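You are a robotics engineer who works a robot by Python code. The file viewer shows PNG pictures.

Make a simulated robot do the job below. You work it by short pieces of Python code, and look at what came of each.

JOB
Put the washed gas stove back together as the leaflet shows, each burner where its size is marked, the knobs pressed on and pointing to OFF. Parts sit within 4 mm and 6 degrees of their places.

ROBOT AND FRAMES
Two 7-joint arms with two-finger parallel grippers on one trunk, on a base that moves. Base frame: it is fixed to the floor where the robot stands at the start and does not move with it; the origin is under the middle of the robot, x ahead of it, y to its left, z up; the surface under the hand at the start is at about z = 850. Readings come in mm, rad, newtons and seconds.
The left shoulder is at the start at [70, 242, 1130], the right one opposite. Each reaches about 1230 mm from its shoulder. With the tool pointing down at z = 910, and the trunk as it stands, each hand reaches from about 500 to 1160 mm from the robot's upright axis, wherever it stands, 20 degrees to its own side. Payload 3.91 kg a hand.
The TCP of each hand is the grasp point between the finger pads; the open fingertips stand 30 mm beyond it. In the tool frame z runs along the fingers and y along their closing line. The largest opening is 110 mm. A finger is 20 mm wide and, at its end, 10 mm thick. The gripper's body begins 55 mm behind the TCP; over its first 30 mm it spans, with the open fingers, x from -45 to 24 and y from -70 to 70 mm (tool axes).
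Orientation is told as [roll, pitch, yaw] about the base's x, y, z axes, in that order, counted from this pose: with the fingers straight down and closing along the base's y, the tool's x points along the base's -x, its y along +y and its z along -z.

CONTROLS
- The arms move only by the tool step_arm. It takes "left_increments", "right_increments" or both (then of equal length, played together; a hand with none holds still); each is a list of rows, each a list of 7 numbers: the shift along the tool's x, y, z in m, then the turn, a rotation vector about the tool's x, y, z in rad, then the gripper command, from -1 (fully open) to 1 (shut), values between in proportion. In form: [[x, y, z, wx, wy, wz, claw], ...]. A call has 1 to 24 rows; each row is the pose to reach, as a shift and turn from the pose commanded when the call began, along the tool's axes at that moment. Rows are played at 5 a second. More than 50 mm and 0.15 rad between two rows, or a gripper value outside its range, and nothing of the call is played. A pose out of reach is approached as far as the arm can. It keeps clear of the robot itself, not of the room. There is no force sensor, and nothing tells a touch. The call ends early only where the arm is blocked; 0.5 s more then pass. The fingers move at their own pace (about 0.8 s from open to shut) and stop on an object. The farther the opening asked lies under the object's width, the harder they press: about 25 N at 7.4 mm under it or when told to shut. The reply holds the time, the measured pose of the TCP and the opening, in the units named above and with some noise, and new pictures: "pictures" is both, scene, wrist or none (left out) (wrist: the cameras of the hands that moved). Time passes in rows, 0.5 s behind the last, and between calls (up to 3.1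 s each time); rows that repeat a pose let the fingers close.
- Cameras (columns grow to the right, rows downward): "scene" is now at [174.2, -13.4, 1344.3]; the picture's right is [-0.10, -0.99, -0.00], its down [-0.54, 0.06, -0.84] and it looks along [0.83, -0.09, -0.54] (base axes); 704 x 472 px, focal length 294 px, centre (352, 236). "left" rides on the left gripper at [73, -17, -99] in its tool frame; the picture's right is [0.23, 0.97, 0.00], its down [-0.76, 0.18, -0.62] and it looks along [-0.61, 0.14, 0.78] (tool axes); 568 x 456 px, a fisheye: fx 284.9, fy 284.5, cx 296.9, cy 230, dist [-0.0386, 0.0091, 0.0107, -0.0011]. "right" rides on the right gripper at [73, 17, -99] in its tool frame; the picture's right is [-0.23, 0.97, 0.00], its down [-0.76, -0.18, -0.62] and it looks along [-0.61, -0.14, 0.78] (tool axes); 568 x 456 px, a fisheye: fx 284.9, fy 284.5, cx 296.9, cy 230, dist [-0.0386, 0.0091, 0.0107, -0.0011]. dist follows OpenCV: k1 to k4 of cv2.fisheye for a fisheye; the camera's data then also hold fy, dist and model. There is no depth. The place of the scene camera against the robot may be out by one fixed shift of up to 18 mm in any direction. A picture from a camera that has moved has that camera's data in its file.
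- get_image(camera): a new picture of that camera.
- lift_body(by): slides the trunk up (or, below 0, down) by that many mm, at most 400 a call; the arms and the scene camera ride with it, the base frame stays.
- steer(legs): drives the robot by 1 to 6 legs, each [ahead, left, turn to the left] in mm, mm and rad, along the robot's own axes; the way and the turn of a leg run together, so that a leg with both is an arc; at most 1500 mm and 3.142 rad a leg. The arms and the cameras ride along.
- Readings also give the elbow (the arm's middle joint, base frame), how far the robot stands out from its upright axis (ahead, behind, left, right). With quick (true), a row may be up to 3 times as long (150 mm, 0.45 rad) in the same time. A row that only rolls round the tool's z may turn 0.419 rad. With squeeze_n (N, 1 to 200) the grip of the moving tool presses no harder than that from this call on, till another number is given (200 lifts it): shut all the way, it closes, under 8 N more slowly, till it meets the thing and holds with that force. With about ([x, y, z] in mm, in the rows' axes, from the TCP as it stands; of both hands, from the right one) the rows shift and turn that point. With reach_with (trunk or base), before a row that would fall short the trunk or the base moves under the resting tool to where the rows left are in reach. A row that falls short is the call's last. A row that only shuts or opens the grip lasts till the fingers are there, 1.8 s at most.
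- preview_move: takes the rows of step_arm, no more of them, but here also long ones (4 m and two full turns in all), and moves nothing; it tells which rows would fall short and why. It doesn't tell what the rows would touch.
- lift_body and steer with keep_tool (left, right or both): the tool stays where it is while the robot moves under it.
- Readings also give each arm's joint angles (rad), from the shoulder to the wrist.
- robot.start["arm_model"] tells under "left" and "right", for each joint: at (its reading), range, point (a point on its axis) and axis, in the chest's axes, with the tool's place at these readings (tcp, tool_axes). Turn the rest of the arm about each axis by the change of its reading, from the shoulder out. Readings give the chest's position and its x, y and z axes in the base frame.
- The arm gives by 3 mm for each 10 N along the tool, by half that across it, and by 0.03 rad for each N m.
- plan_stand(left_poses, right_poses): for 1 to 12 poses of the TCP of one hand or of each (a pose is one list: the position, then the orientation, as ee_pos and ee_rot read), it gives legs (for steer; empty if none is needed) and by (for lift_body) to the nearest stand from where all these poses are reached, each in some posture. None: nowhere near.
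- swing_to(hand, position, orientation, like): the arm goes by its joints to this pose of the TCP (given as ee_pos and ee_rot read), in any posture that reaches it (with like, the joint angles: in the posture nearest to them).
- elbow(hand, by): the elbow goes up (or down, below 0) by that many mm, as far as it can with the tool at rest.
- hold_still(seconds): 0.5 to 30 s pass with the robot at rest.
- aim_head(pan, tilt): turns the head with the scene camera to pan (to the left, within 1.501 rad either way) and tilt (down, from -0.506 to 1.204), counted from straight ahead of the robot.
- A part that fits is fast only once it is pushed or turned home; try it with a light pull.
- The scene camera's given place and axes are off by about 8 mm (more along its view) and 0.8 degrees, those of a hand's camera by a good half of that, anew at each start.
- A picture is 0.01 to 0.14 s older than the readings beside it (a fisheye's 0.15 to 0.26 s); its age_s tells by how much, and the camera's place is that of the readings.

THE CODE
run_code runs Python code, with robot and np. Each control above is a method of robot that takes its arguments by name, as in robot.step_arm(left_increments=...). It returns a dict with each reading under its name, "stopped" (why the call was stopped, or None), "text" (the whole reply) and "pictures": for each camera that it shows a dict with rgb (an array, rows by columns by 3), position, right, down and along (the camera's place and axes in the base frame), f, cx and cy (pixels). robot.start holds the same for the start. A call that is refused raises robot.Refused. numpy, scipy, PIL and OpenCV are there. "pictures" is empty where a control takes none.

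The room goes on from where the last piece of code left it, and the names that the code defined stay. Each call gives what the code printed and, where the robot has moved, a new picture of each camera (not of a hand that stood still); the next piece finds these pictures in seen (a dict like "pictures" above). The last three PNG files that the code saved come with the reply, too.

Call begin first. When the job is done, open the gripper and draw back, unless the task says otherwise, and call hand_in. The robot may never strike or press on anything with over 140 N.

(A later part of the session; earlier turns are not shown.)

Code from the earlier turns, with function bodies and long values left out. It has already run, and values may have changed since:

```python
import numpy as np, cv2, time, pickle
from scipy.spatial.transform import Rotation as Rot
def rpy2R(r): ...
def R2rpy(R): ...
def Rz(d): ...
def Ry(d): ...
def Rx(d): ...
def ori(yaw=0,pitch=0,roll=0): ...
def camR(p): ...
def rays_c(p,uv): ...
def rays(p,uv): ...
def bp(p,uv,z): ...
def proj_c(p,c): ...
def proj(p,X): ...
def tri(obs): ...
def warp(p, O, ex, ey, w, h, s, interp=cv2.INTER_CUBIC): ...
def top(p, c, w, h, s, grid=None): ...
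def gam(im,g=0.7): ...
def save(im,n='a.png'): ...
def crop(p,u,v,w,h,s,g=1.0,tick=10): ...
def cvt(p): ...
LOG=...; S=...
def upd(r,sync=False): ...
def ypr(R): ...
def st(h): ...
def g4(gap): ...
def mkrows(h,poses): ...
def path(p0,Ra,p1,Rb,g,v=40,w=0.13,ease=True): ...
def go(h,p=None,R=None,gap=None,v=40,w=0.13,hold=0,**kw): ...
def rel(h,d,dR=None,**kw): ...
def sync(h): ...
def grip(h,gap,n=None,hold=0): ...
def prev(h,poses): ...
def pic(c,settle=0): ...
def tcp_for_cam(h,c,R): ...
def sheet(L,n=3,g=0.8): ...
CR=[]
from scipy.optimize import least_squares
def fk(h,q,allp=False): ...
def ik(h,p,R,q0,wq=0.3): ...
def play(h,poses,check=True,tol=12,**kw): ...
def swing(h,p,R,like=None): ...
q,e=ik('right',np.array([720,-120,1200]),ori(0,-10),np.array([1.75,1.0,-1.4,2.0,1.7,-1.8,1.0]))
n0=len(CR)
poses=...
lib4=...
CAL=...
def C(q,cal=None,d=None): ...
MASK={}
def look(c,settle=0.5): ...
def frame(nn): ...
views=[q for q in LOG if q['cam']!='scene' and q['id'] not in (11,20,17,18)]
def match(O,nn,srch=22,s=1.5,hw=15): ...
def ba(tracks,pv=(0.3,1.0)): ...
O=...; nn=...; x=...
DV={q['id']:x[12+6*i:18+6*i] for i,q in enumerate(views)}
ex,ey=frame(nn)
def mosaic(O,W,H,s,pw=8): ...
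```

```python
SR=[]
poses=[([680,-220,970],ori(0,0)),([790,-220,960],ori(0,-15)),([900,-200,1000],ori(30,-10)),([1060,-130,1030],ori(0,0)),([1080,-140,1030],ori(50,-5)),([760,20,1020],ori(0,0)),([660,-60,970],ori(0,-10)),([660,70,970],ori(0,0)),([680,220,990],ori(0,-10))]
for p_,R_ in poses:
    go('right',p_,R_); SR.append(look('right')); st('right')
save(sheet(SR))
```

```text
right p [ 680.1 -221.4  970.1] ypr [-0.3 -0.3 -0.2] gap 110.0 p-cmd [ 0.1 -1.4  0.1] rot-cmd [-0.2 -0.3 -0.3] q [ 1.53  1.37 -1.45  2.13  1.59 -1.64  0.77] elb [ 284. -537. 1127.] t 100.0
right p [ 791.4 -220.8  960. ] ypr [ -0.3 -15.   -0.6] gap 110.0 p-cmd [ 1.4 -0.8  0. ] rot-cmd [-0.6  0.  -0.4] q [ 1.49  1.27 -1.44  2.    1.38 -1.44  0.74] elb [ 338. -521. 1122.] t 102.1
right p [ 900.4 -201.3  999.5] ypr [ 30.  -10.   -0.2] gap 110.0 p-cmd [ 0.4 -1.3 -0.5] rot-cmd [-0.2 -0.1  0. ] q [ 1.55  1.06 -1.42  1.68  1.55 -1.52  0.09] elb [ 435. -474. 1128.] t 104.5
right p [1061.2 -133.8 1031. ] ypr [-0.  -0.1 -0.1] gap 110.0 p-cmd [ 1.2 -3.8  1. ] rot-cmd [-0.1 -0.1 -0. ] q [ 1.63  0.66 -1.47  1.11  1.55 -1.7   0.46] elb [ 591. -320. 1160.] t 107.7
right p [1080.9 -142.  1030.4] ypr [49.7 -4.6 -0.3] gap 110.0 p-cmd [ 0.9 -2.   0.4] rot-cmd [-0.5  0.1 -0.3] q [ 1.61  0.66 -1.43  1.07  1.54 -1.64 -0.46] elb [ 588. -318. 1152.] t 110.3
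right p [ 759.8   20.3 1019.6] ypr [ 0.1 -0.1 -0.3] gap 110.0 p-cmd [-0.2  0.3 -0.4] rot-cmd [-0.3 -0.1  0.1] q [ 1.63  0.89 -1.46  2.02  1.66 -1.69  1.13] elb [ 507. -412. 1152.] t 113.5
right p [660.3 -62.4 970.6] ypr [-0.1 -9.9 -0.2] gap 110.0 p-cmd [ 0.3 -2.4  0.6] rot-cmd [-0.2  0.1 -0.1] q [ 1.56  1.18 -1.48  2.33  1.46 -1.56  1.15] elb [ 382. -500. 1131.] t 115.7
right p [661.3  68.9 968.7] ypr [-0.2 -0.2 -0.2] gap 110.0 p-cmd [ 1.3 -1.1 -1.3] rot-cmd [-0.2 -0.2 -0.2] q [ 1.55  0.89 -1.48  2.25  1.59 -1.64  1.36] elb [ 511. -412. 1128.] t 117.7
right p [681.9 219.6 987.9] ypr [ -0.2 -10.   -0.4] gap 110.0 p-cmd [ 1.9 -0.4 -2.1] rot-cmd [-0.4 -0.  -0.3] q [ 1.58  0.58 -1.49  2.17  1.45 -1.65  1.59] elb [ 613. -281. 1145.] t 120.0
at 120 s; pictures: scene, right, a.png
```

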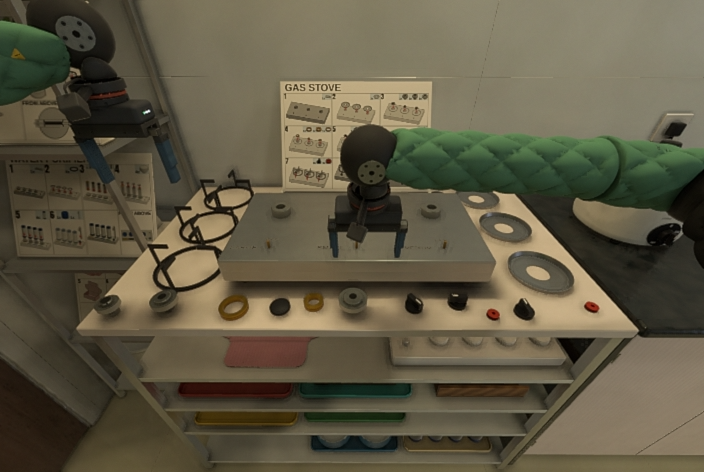

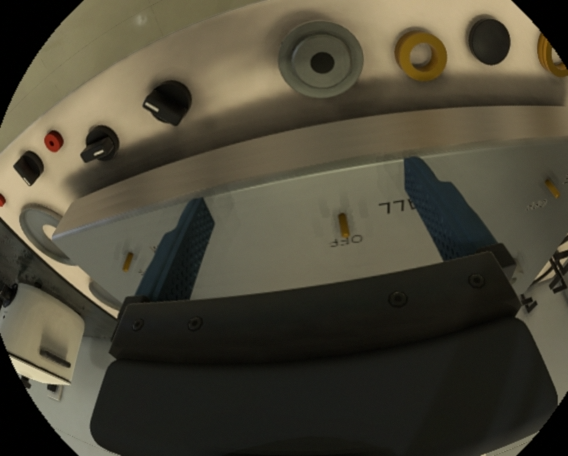

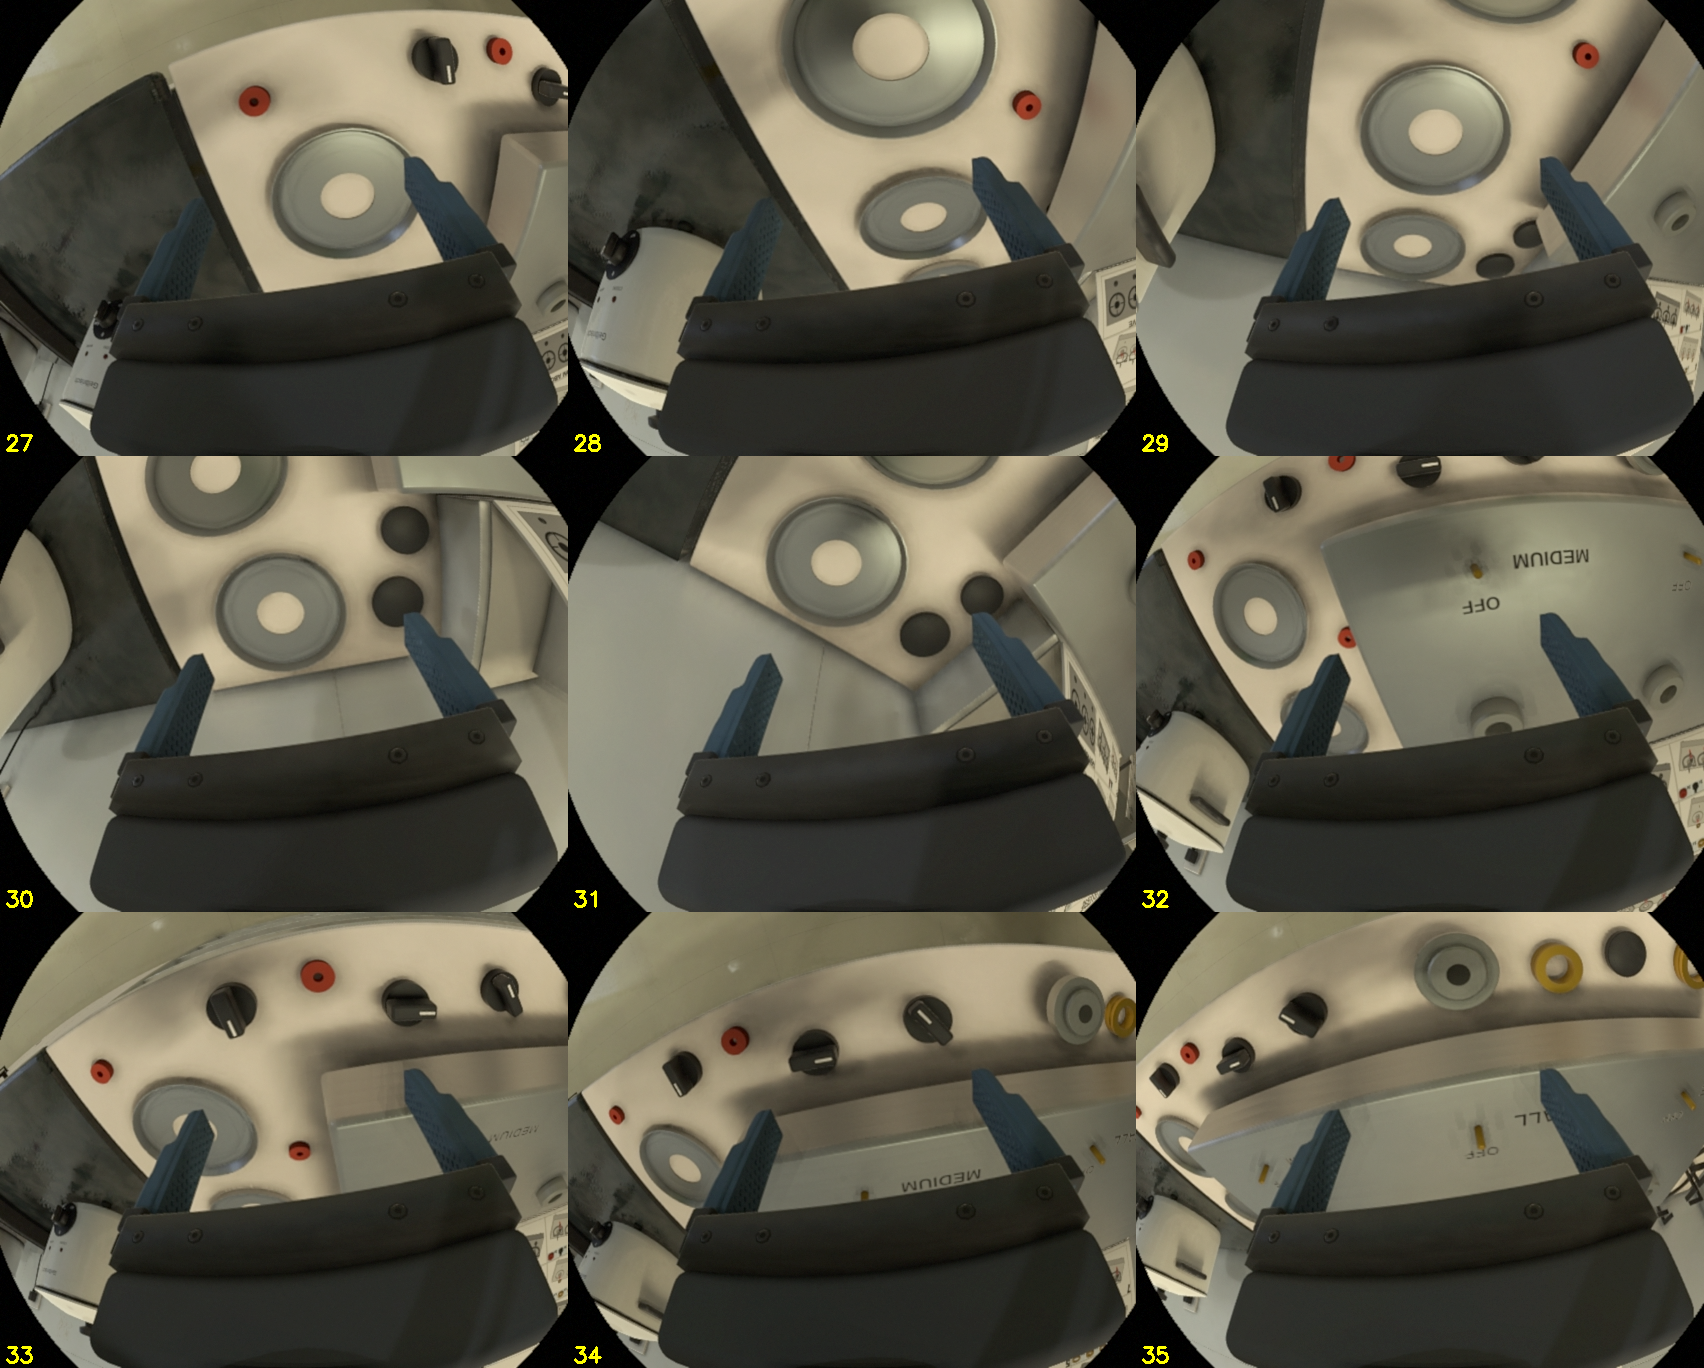

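```python
go('right',[680,220,1040],ori(0,0)); go('right',[700,-150,1040],ori(0,0))
SL=[]
poses=[([660,680,990],ori(0,0)),([600,680,960],ori(0,-15)),([800,640,1040],ori(0,0)),([950,640,1040],ori(-20,0)),([1080,600,1050],ori(0,0)),([1080,600,1050],ori(-40,-5)),([760,430,1020],ori(0,0)),([650,450,980],ori(0,0)),([630,290,970],ori(0,-5))]
for p_,R_ in poses:
    if p_[0]==800: rel('left',[0,0,80])
    go('left',p_,R_); SL.append(look('left')); st('left')
save(sheet(SL))
```

```text
left p [659.2 681.3 988.1] ypr [ 0.1 -0.1 -0.2] gap 110.2 p-cmd [-0.8  1.3 -1.9] rot-cmd [-0.2 -0.1  0.1] q [ 1.51  1.4  -1.41  2.16 -1.53  1.65 -2.38] elb [ 264.  998. 1138.] t 127.0
left p [600.9 680.5 959.1] ypr [  0.1 -15.1   0. ] gap 110.2 p-cmd [ 0.9  0.5 -0.9] rot-cmd [ 0.  -0.1  0.1] q [ 1.44  1.58 -1.42  2.38 -1.75  1.39 -2.33] elb [ 168. 1007. 1143.] t 129.0
left p [ 800.9  639.8 1038.3] ypr [ 0.1 -0.1 -0.1] gap 110.2 p-cmd [ 0.9 -0.2 -1.7] rot-cmd [-0.1 -0.1  0.1] q [ 1.54  1.13 -1.37  1.87 -1.54  1.74 -2.41] elb [ 402.  943. 1149.] t 132.7
left p [ 950.6  639.3 1040. ] ypr [-20.1  -0.1  -0.1] gap 110.2 p-cmd [ 0.6 -0.7  0. ] rot-cmd [-0.1 -0.  -0.1] q [ 1.55  0.9  -1.37  1.46 -1.61  1.74 -2.94] elb [ 503.  868. 1151.] t 134.8
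left p [1081.2  598.  1051.4] ypr [-0.2 -0.1  0.1] gap 110.2 p-cmd [ 1.2 -2.   1.4] rot-cmd [ 0.1 -0.1 -0.2] q [ 1.59  0.62 -1.38  1.02 -1.67  1.74 -2.75] elb [ 600.  754. 1164.] t 136.9
Traceback (most recent call last):
  File "code18", line 7, in <module>
    go('left',p_,R_); SL.append(look('left')); st('left')
    ~~^^^^^^^^^^^^^^
RuntimeError: preview: left hand would fall short: row 4, 5, 6, 7, 8 (row 4: joint 7 at its end (1 is at the shoulder); short by 0.0 mm and 0.105 rad; another posture of the arm reaches the last pose; with reach_with the robot looks for a place from which the rows are in reach)
at 137 s; pictures: scene, right, left
```

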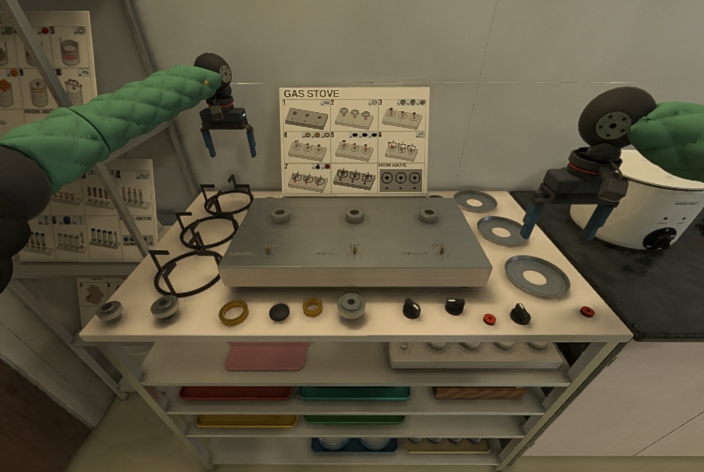

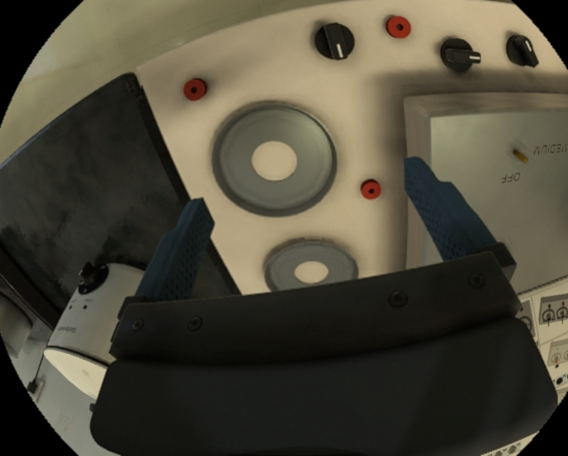

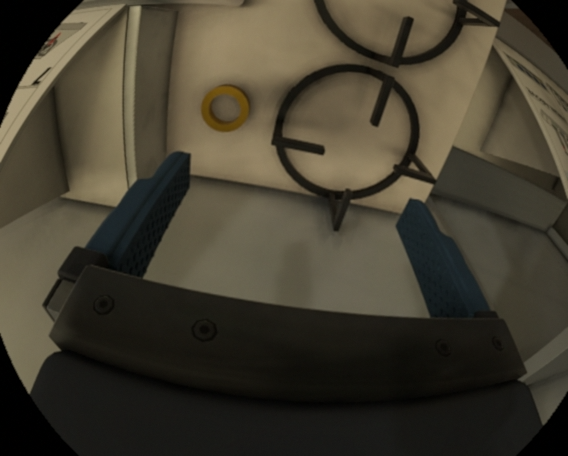

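```python
for p_,R_ in [([1040,560,1050],ori(25,0)),([760,430,1020],ori(0,0)),([650,450,980],ori(0,0)),([630,290,970],ori(0,-5))]:
    go('left',p_,R_); SL.append(look('left')); st('left')
save(sheet(SL,g=0.7))
```

```text
left p [1041.6  560.3 1049.7] ypr [24.9 -0.1 -0.1] gap 110.2 p-cmd [ 1.6  0.3 -0.3] rot-cmd [-0.1 -0.1 -0.1] q [ 1.57  0.67 -1.36  1.2  -1.66  1.75 -2.18] elb [ 588.  773. 1157.] t 139.7
left p [ 761.7  431.3 1019.9] ypr [ 0.  -0.2 -0.1] gap 110.2 p-cmd [ 1.7  1.3 -0.1] rot-cmd [-0.1 -0.2  0. ] q [ 1.47  0.88 -1.31  2.02 -1.56  1.75 -2.01] elb [ 513.  862. 1122.] t 142.7
left p [650.5 450.9 978.8] ypr [ 0.  -0.2 -0.1] gap 110.2 p-cmd [ 0.5  0.9 -1.2] rot-cmd [-0.1 -0.2  0. ] q [ 1.45  1.02 -1.38  2.28 -1.57  1.68 -1.89] elb [ 449.  913. 1117.] t 145.1
left p [630.8 291.1 969.2] ypr [ 0.1 -5.1 -0.1] gap 110.2 p-cmd [ 0.8  1.1 -0.8] rot-cmd [-0.1 -0.1  0.1] q [ 1.46  0.7  -1.42  2.29 -1.67  1.68 -1.57] elb [ 573.  790. 1106.] t 147.5
at 147 s; pictures: scene, left, a.png
```

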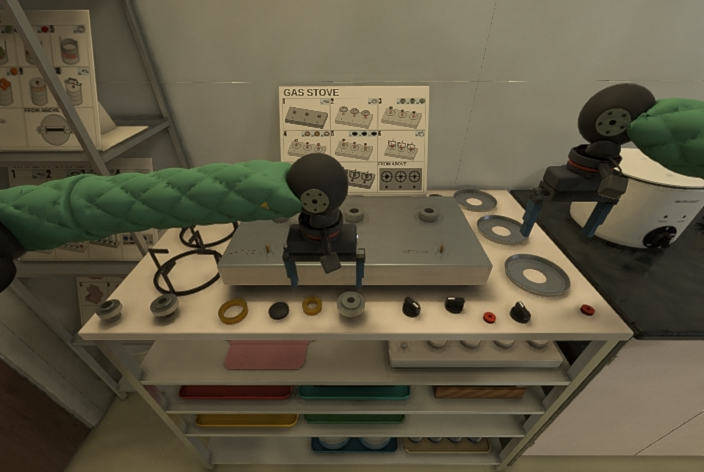

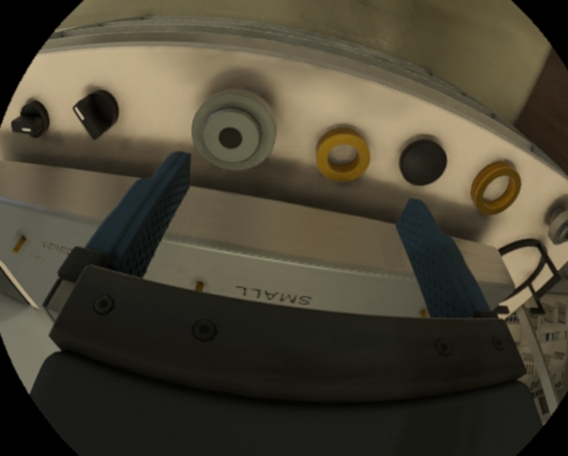

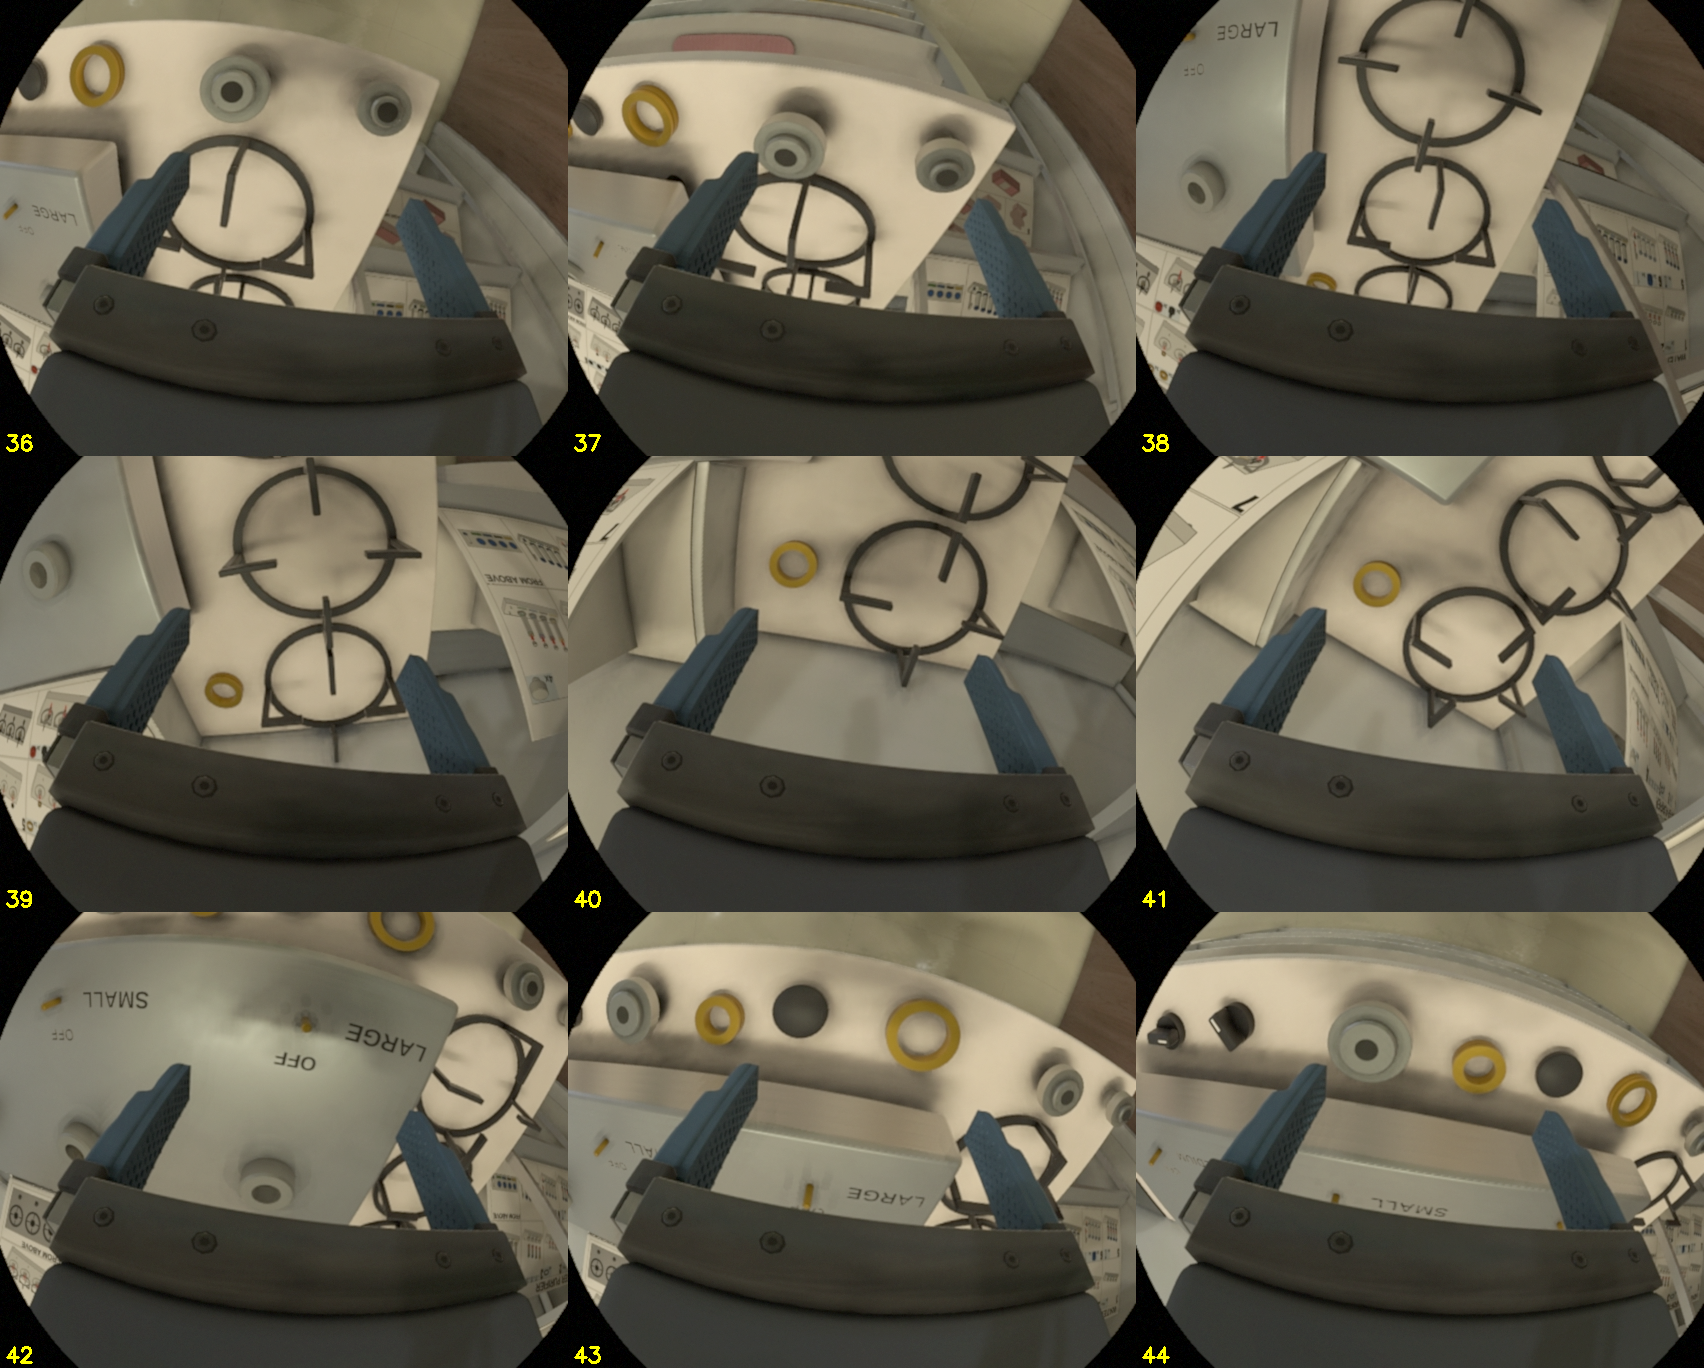

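```python
lib5 = r'''
from scipy.ndimage import map_coordinates
def V(*ids): return [C(LOG[i]) for i in ids]
def circ(x,y,z,r,t): return np.stack([x+r*np.cos(t),y+r*np.sin(t),np.full_like(t,z)],1)
def samp(q,uv):
    im=q['rgb']; return np.stack([map_coordinates(im[...,k].astype(np.float32),[uv[...,1],uv[...,0]],order=1,mode='nearest') for k in range(3)],-1)
def edges(q,P,P2,w,pol=0,thr=3,usemask=True,wts=None):
    u=proj(q,P); n=proj(q,P2)-u
    t=np.gradient(u,axis=0); nn_=np.stack([t[:,1],-t[:,0]],1); nn_/=np.linalg.norm(nn_,axis=1,keepdims=True)+1e-9
    nn_*=np.sign((nn_*n).sum(1))[:,None]
    s=np.arange(-w-1,w+1.01,0.25); uv=u[:,None]+s[None,:,None]*nn_[:,None]
    tt=np.stack([-nn_[:,1],nn_[:,0]],1)[:,None]
    c=(samp(q,uv)+samp(q,uv+tt*0.8)+samp(q,uv-tt*0.8))/3
    g=c[:,8:]-c[:,:-8]; s=s[4:-4]
    g=np.linalg.norm(g,axis=2)/1.7 if pol==0 else pol*(g@(np.ones(3)/3 if wts is None else np.array(wts)))
    k=np.argmax(g*(1-0.25*(s/w)**2),1); ok=(k>0)&(k<len(s)-1)&(g[np.arange(len(k)),k]>thr)
    off=np.zeros(len(k))
    for i in np.where(ok)[0]:
        a,b=max(0,k[i]-4),min(len(s),k[i]+5); ww=np.clip(g[i,a:b]-0.75*g[i,a:b].max(),0,None); off[i]=(ww*s[a:b]).sum()/ww.sum()
    e=u+off[:,None]*nn_
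    H,W=q['rgb'].shape[:2]
    ok&=(u[:,0]>3)&(u[:,0]<W-4)&(u[:,1]>3)&(u[:,1]<H-4)
    if usemask and q['cam'] in MASK:
        m=gmask(q); ok&=m[np.clip(u[:,1].astype(int),0,H-1),np.clip(u[:,0].astype(int),0,W-1)]>0
    return e,nn_,ok
def gmask(q): return q.get('mask',MASK[q['cam']])
def cfit(Q,x,y,cs,ws=(4,2.5,1.5),fix=(),n=90,usemask=True,quiet=False,thr=3):
    # cs: list of (z,r,mode,pol[,wts]); mode: 0 all, 1 near half, -1 far half, or (a0,a1) degrees
    par=np.array([x,y]+[v for c in cs for v in c[:2]],float); t=np.linspace(0,2*np.pi,n,endpoint=False)
    free=[i for i in range(len(par)) if not(('z' in fix and i>=2 and i%2==0) or ('r' in fix and i>=2 and i%2==1) or i in fix)]
    for w in ws:
        D=[]
        for qi,q in enumerate(Q):
            az=np.arctan2(q['position'][1]-par[1],q['position'][0]-par[0])
            for j,c in enumerate(cs):
                z,r=par[2+2*j:4+2*j]; dh=np.hypot(*(q['position'][:2]-par[:2]))
                e,nm,ok=edges(q,circ(par[0],par[1],z,r,t),circ(par[0],par[1],z,r+1,t),w,c[3],thr,usemask,c[4] if len(c)>4 else None)
                if c[2]==1: ok&=np.cos(t-az)*dh>r+0.1*dh
                elif c[2]==-1: ok&=np.cos(t-az)*dh<r-0.1*dh
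                elif isinstance(c[2],tuple): ok&=((np.degrees(t)-c[2][0])%360)<((c[2][1]-c[2][0])%360)
                if ok.sum()>3: D.append((qi,j,t[ok],e[ok],nm[ok]))
        def f(v):
            p=par.copy(); p[free]=v
            return np.concatenate([((proj(Q[qi],circ(p[0],p[1],p[2+2*j],p[3+2*j],tt))-e)*nm).sum(1) for qi,j,tt,e,nm in D]+[0.02*(v-par[free])])
        s=least_squares(f,par[free],loss='cauchy',f_scale=0.3*w if w>1.6 else 0.35); par[free]=s.x
    if not quiet: print('xy',par[:2].round(2),'z,r',par[2:].reshape(-1,2).round(2).tolist(),'med %.2f n %d'%(np.median(np.abs(s.fun)),len(s.fun)))
    return par
def ovl(q,c,size,curves=(),out=360,g=0.7,dots=True):
    # virtual pinhole view centred on c, size mm wide, z up
    c=np.array(c,float); d=c-q['position']; d/=np.linalg.norm(d)
    ex=np.cross(d,[0,0,1.]) if abs(d[2])<0.97 else np.cross(d,[1.,0,0])
    ex/=np.linalg.norm(ex); ey=np.cross(d,ex); s=out/size
    im=gam(warp(q,c,ex,ey,size+1e-6,size+1e-6,s),g).copy(); L=np.linalg.norm(c-q['position'])
    for k,P in enumerate(curves):
        D=np.atleast_2d(P)-q['position']; D=D*(L/(D@d))[:,None]+q['position']-c
        for u,v in np.stack([D@ex,D@ey],1)*s+out/2:
            cv2.circle(im,(int(round(u*16)),int(round(v*16))),10,[(255,0,0),(0,255,0),(0,160,255),(255,0,255),(255,255,0),(0,255,255)][k%6],-1,cv2.LINE_AA,4)
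    cv2.putText(im,str(q['id']),(3,14),0,0.5,(255,255,0),1)
    return im[:out,:out]
def pc(par,n=36): 
    t=np.linspace(0,2*np.pi,n,endpoint=False); return [circ(par[0],par[1],z,r,t) for z,r in np.array(par[2:],float).reshape(-1,2)]
def tile(ims,n=4):
    ims=list(ims)
    while len(ims)%n: ims.append(np.zeros_like(ims[0]))
    return np.vstack([np.hstack(ims[i:i+n]) for i in range(0,len(ims),n)])
'''
open('lib5.py','w').write(lib5); exec(lib5)
def T2(*a): 
    X,e=tri([(C(LOG[i]),uv) for i,uv in a]); return X
tr1=T2((27,(347,195)),(28,(322,47)),(26,(227,109))); tr2=T2((28,(355,217)),(29,(299,131)),(12,(252,163))); tr3=T2((29,(276,246)),(30,(280,157)),(31,(268,107)))
print(tr1,tr2,tr3)
TRY=[]
for c,ids in((tr1,(27,28,26,12,32,18)),(tr2,(28,29,12,13,26,14)),(tr3,(29,30,31,12,13,25))):
    TRY.append(cfit(V(*ids),c[0],c[1],[(c[2],25.5,0,-1)]))
so=[T2((4,(243,41)),(5,(241,119)),(6,(429,134)),(9,(384,114)),(42,(266,282))),T2((8,(303,110)),(21,(343,122)),(10,(216,62)),(9,(227,190))),T2((12,(433,120)),(13,(371,80)),(14,(245,52)),(21,(177,163)))]
print(so)
ims=[ovl(q,[*TRY[0][:2],855],190,pc(TRY[0]),out=400) for q in V(27,28,32,33)]+[ovl(q,so[2],80,out=400) for q in V(12,13,14,15)]
save(tile(ims))
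```

```text
[ 748.74 -193.32  850.51] [ 932.21 -187.12  851.16] [1101.29 -164.02  851.89]
xy [ 747.62 -193.02] z,r [[853.18, 24.57]] med 0.28 n 544
xy [ 931.5  -187.05] z,r [[853.46, 24.64]] med 0.32 n 544
xy [1100.91 -164.17] z,r [[852.65, 24.68]] med 0.24 n 544
[array([875.24, 429.22, 952.52]), array([875.55, 238.28, 954.32]), array([876.31,  48.12, 948.79])]
at 147 s; pictures: a.png
```

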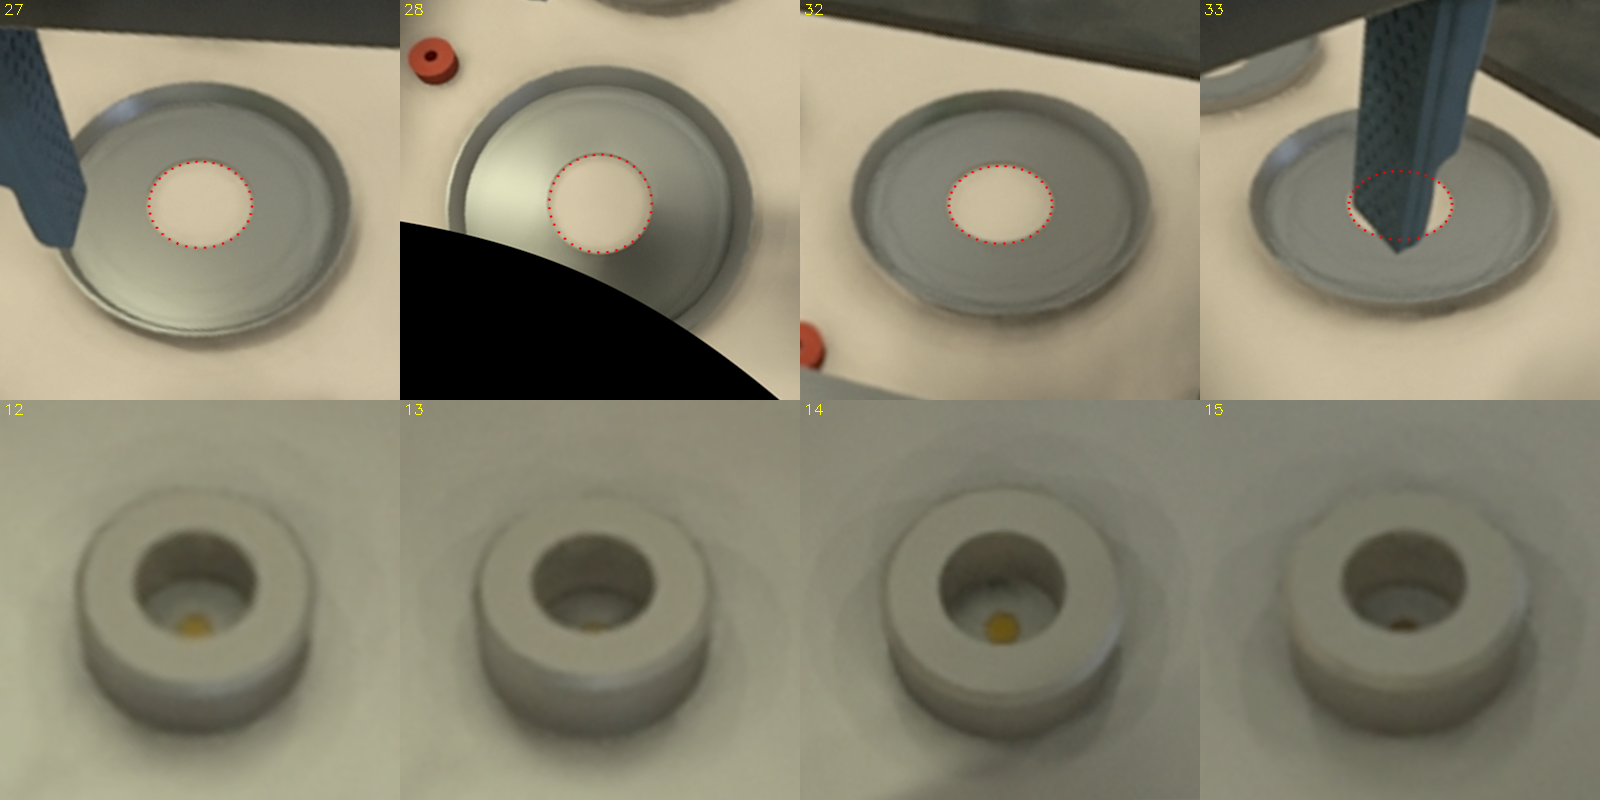

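```python
SOC=[]
for c,ids in zip(so,((4,5,6,8,9,10,21,23,42,38,39),(8,9,10,21,17,15,16,4,5,23,24,14),(12,13,14,15,16,17,21,8))):
    SOC.append(cfit(V(*ids),c[0],c[1],[(953,12.5,0,1)]))
pS=cfit(V(12,13,14,15,16),*SOC[2][:2],[(SOC[2][2],12.5,0,1),(932,23.5,1,1)],fix=(0,1))
RIM=[]
for c,ids in zip(TRY,((27,28,26,12,32,18,33),(28,29,12,13,26,14),(29,30,31,12,13,25))):
    RIM.append(cfit(V(*ids),c[0],c[1],[(863,71,-1,1)]))
ims=[ovl(q,[*TRY[0][:2],855],190,pc(RIM[0]),out=400) for q in V(27,28,32,33)]+[ovl(q,so[2],80,pc(pS),out=400) for q in V(12,13,14,15)]
b=T2((44,(230,137)),(35,(322,62)),(34,(517,101)),(43,(56,102))); print(b)
ims+=[ovl(q,b-[0,0,15],100,out=400) for q in V(44,35,34,43)]
b2=T2((36,(231,92)),(37,(217,157)),(43,(494,185)),(42,(528,75)));b3=T2((36,(385,111)),(37,(378,177))); print(b2,b3)
ims+=[ovl(q,b2-[0,0,15],100,out=400) for q in V(37,43)]+[ovl(q,b3-[0,0,15],100,out=400) for q in V(36,37)]
save(tile(ims))
```

```text
xy [874.41 429.18] z,r [[955.94, 12.16]] med 0.35 n 888
xy [874.74 238.6 ] z,r [[956.21, 12.29]] med 0.45 n 973
xy [876.03  48.36] z,r [[955.57, 12.26]] med 0.37 n 724
xy [876.03  48.36] z,r [[955.5, 12.3], [934.59, 24.07]] med 0.39 n 635
xy [ 747.75 -193.35] z,r [[864.29, 68.96]] med 0.27 n 346
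xy [ 932.06 -187.1 ] z,r [[863.5, 69.11]] med 0.20 n 306
xy [1101.85 -164.11] z,r [[862.73, 69.03]] med 0.28 n 305
[638.93 245.01 887.01]
[636.4  627.34 884.72] [624.4  735.57 886.53]
at 147 s; pictures: a.png
```

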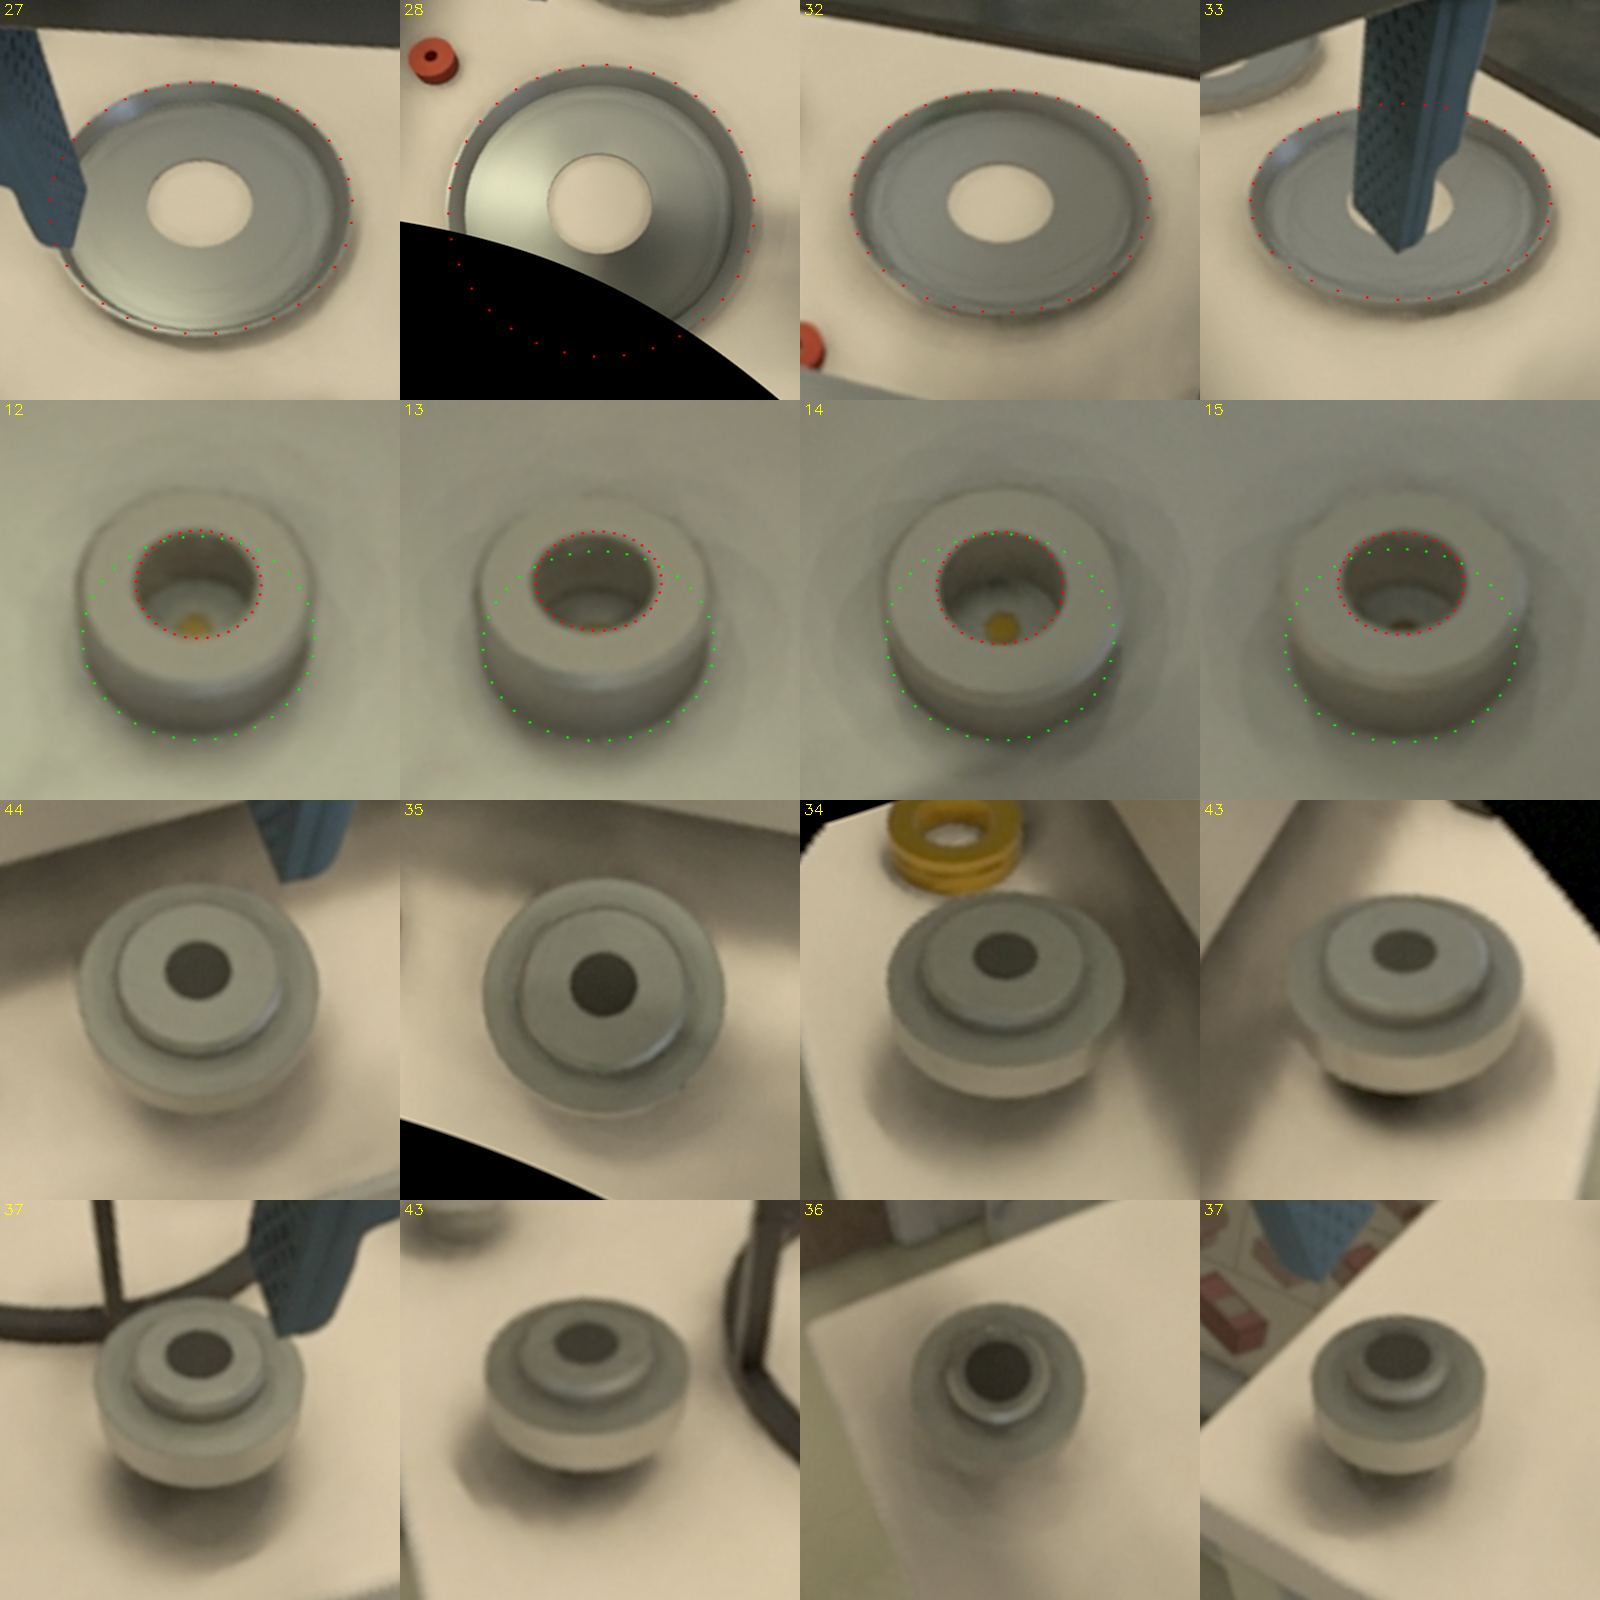

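```python
lib6 = r'''
def look(c,settle=0.5,n=4):
    if settle: upd(robot.hold_still(seconds=settle))
    qs=[cvt(robot.get_image(camera=c)['pictures'][c]) for _ in range(n)]
    q=dict(qs[0]); q['cam']=c
    for k in('position','right','down','along'): q[k]=np.mean([a[k] for a in qs],0)
    q['rgb']=np.round(np.mean([a['rgb'] for a in qs],0)).astype(np.uint8)
    q['spread']=(np.std([a['position'] for a in qs],0),np.std([a['along'] for a in qs],0))
    if c!='scene':
        q['tp']=S[c]['p'].copy(); q['tR']=S[c]['R'].copy(); q['gap']=S[c]['gap']
    LOG.append(q); q['id']=len(LOG)-1
    return C(q)
'''
open('lib6.py','w').write(lib6); exec(lib6)
go('left',[680,450,1050],ori(0,0))
q=look('left',n=8); print(q['spread'][0],q['spread'][1]*1000)
rs=[robot.hold_still(seconds=0.5) for _ in range(6)]
print(np.array([r['left_ee_pos']+r['left_ee_rot'] for r in rs]).tolist())
for h in('left','right'):
    E=[(a['tR'].T@(a['position']-a['tp']),Rot.from_matrix(a['tR'].T@camR(a)).as_rotvec()) for a in LOG if a['cam']==h]
    print(h,np.mean([e[0] for e in E],0),np.std([e[0] for e in E],0),np.mean([e[1] for e in E],0),np.std([e[1] for e in E],0)*1000)
def fing(q,gap=None):
    g=(q['gap'] if gap is None else gap)/2; out=[]
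    for sg in(1,-1):
        P=[(x,sg*(g+t),30) for x in(-10,10) for t in(0,10)]+[(x,sg*g,z) for x in(-10,10) for z in(20,10,0,-10)]
        out.append(q['tp']+np.array(P)@q['tR'].T)
    return out
ims=[]
for h in('left','right'):
    for gp in(110,40,0):
        grip(h,gp); q=look(h); print(h,gp,q['gap'])
        im=crop(q,300,170,300,200,1.9,0.6,20)
        for P in fing(q):
            for u,v in proj(q,P): cv2.circle(im,(int((u-150)*1.9),int((v-70)*1.9)),2,(255,0,0),-1)
        ims.append(im)
save(tile(ims,3))
```

```text
[0. 0. 0.] [0. 0. 0.]
[[807.8, 119.8, 1048.6, -0.001, 0.0, -0.439], [807.8, 119.7, 1048.6, -0.001, 0.0, -0.439], [807.8, 119.7, 1048.6, -0.001, 0.0, -0.439], [807.8, 119.8, 1048.6, -0.001, 0.0, -0.439], [807.8, 119.8, 1048.6, -0.001, 0.0, -0.439], [807.8, 119.8, 1048.6, -0.001, 0.0, -0.439]]
left [ 73.57 -17.04 -99.96] [0.98 0.99 0.89] [-0.57 -0.45  1.29] [1.57 1.56 1.04]
right [ 73.68  15.95 -98.96] [0.84 0.93 0.76] [-0.48 -0.6   1.72] [1.36 1.31 0.99]
left 110 110.2
left 40 39.9
left 0 0.0
right 110 110.0
right 40 40.4
right 0 0.0
at 160 s; pictures: scene, right, left, a.png
```

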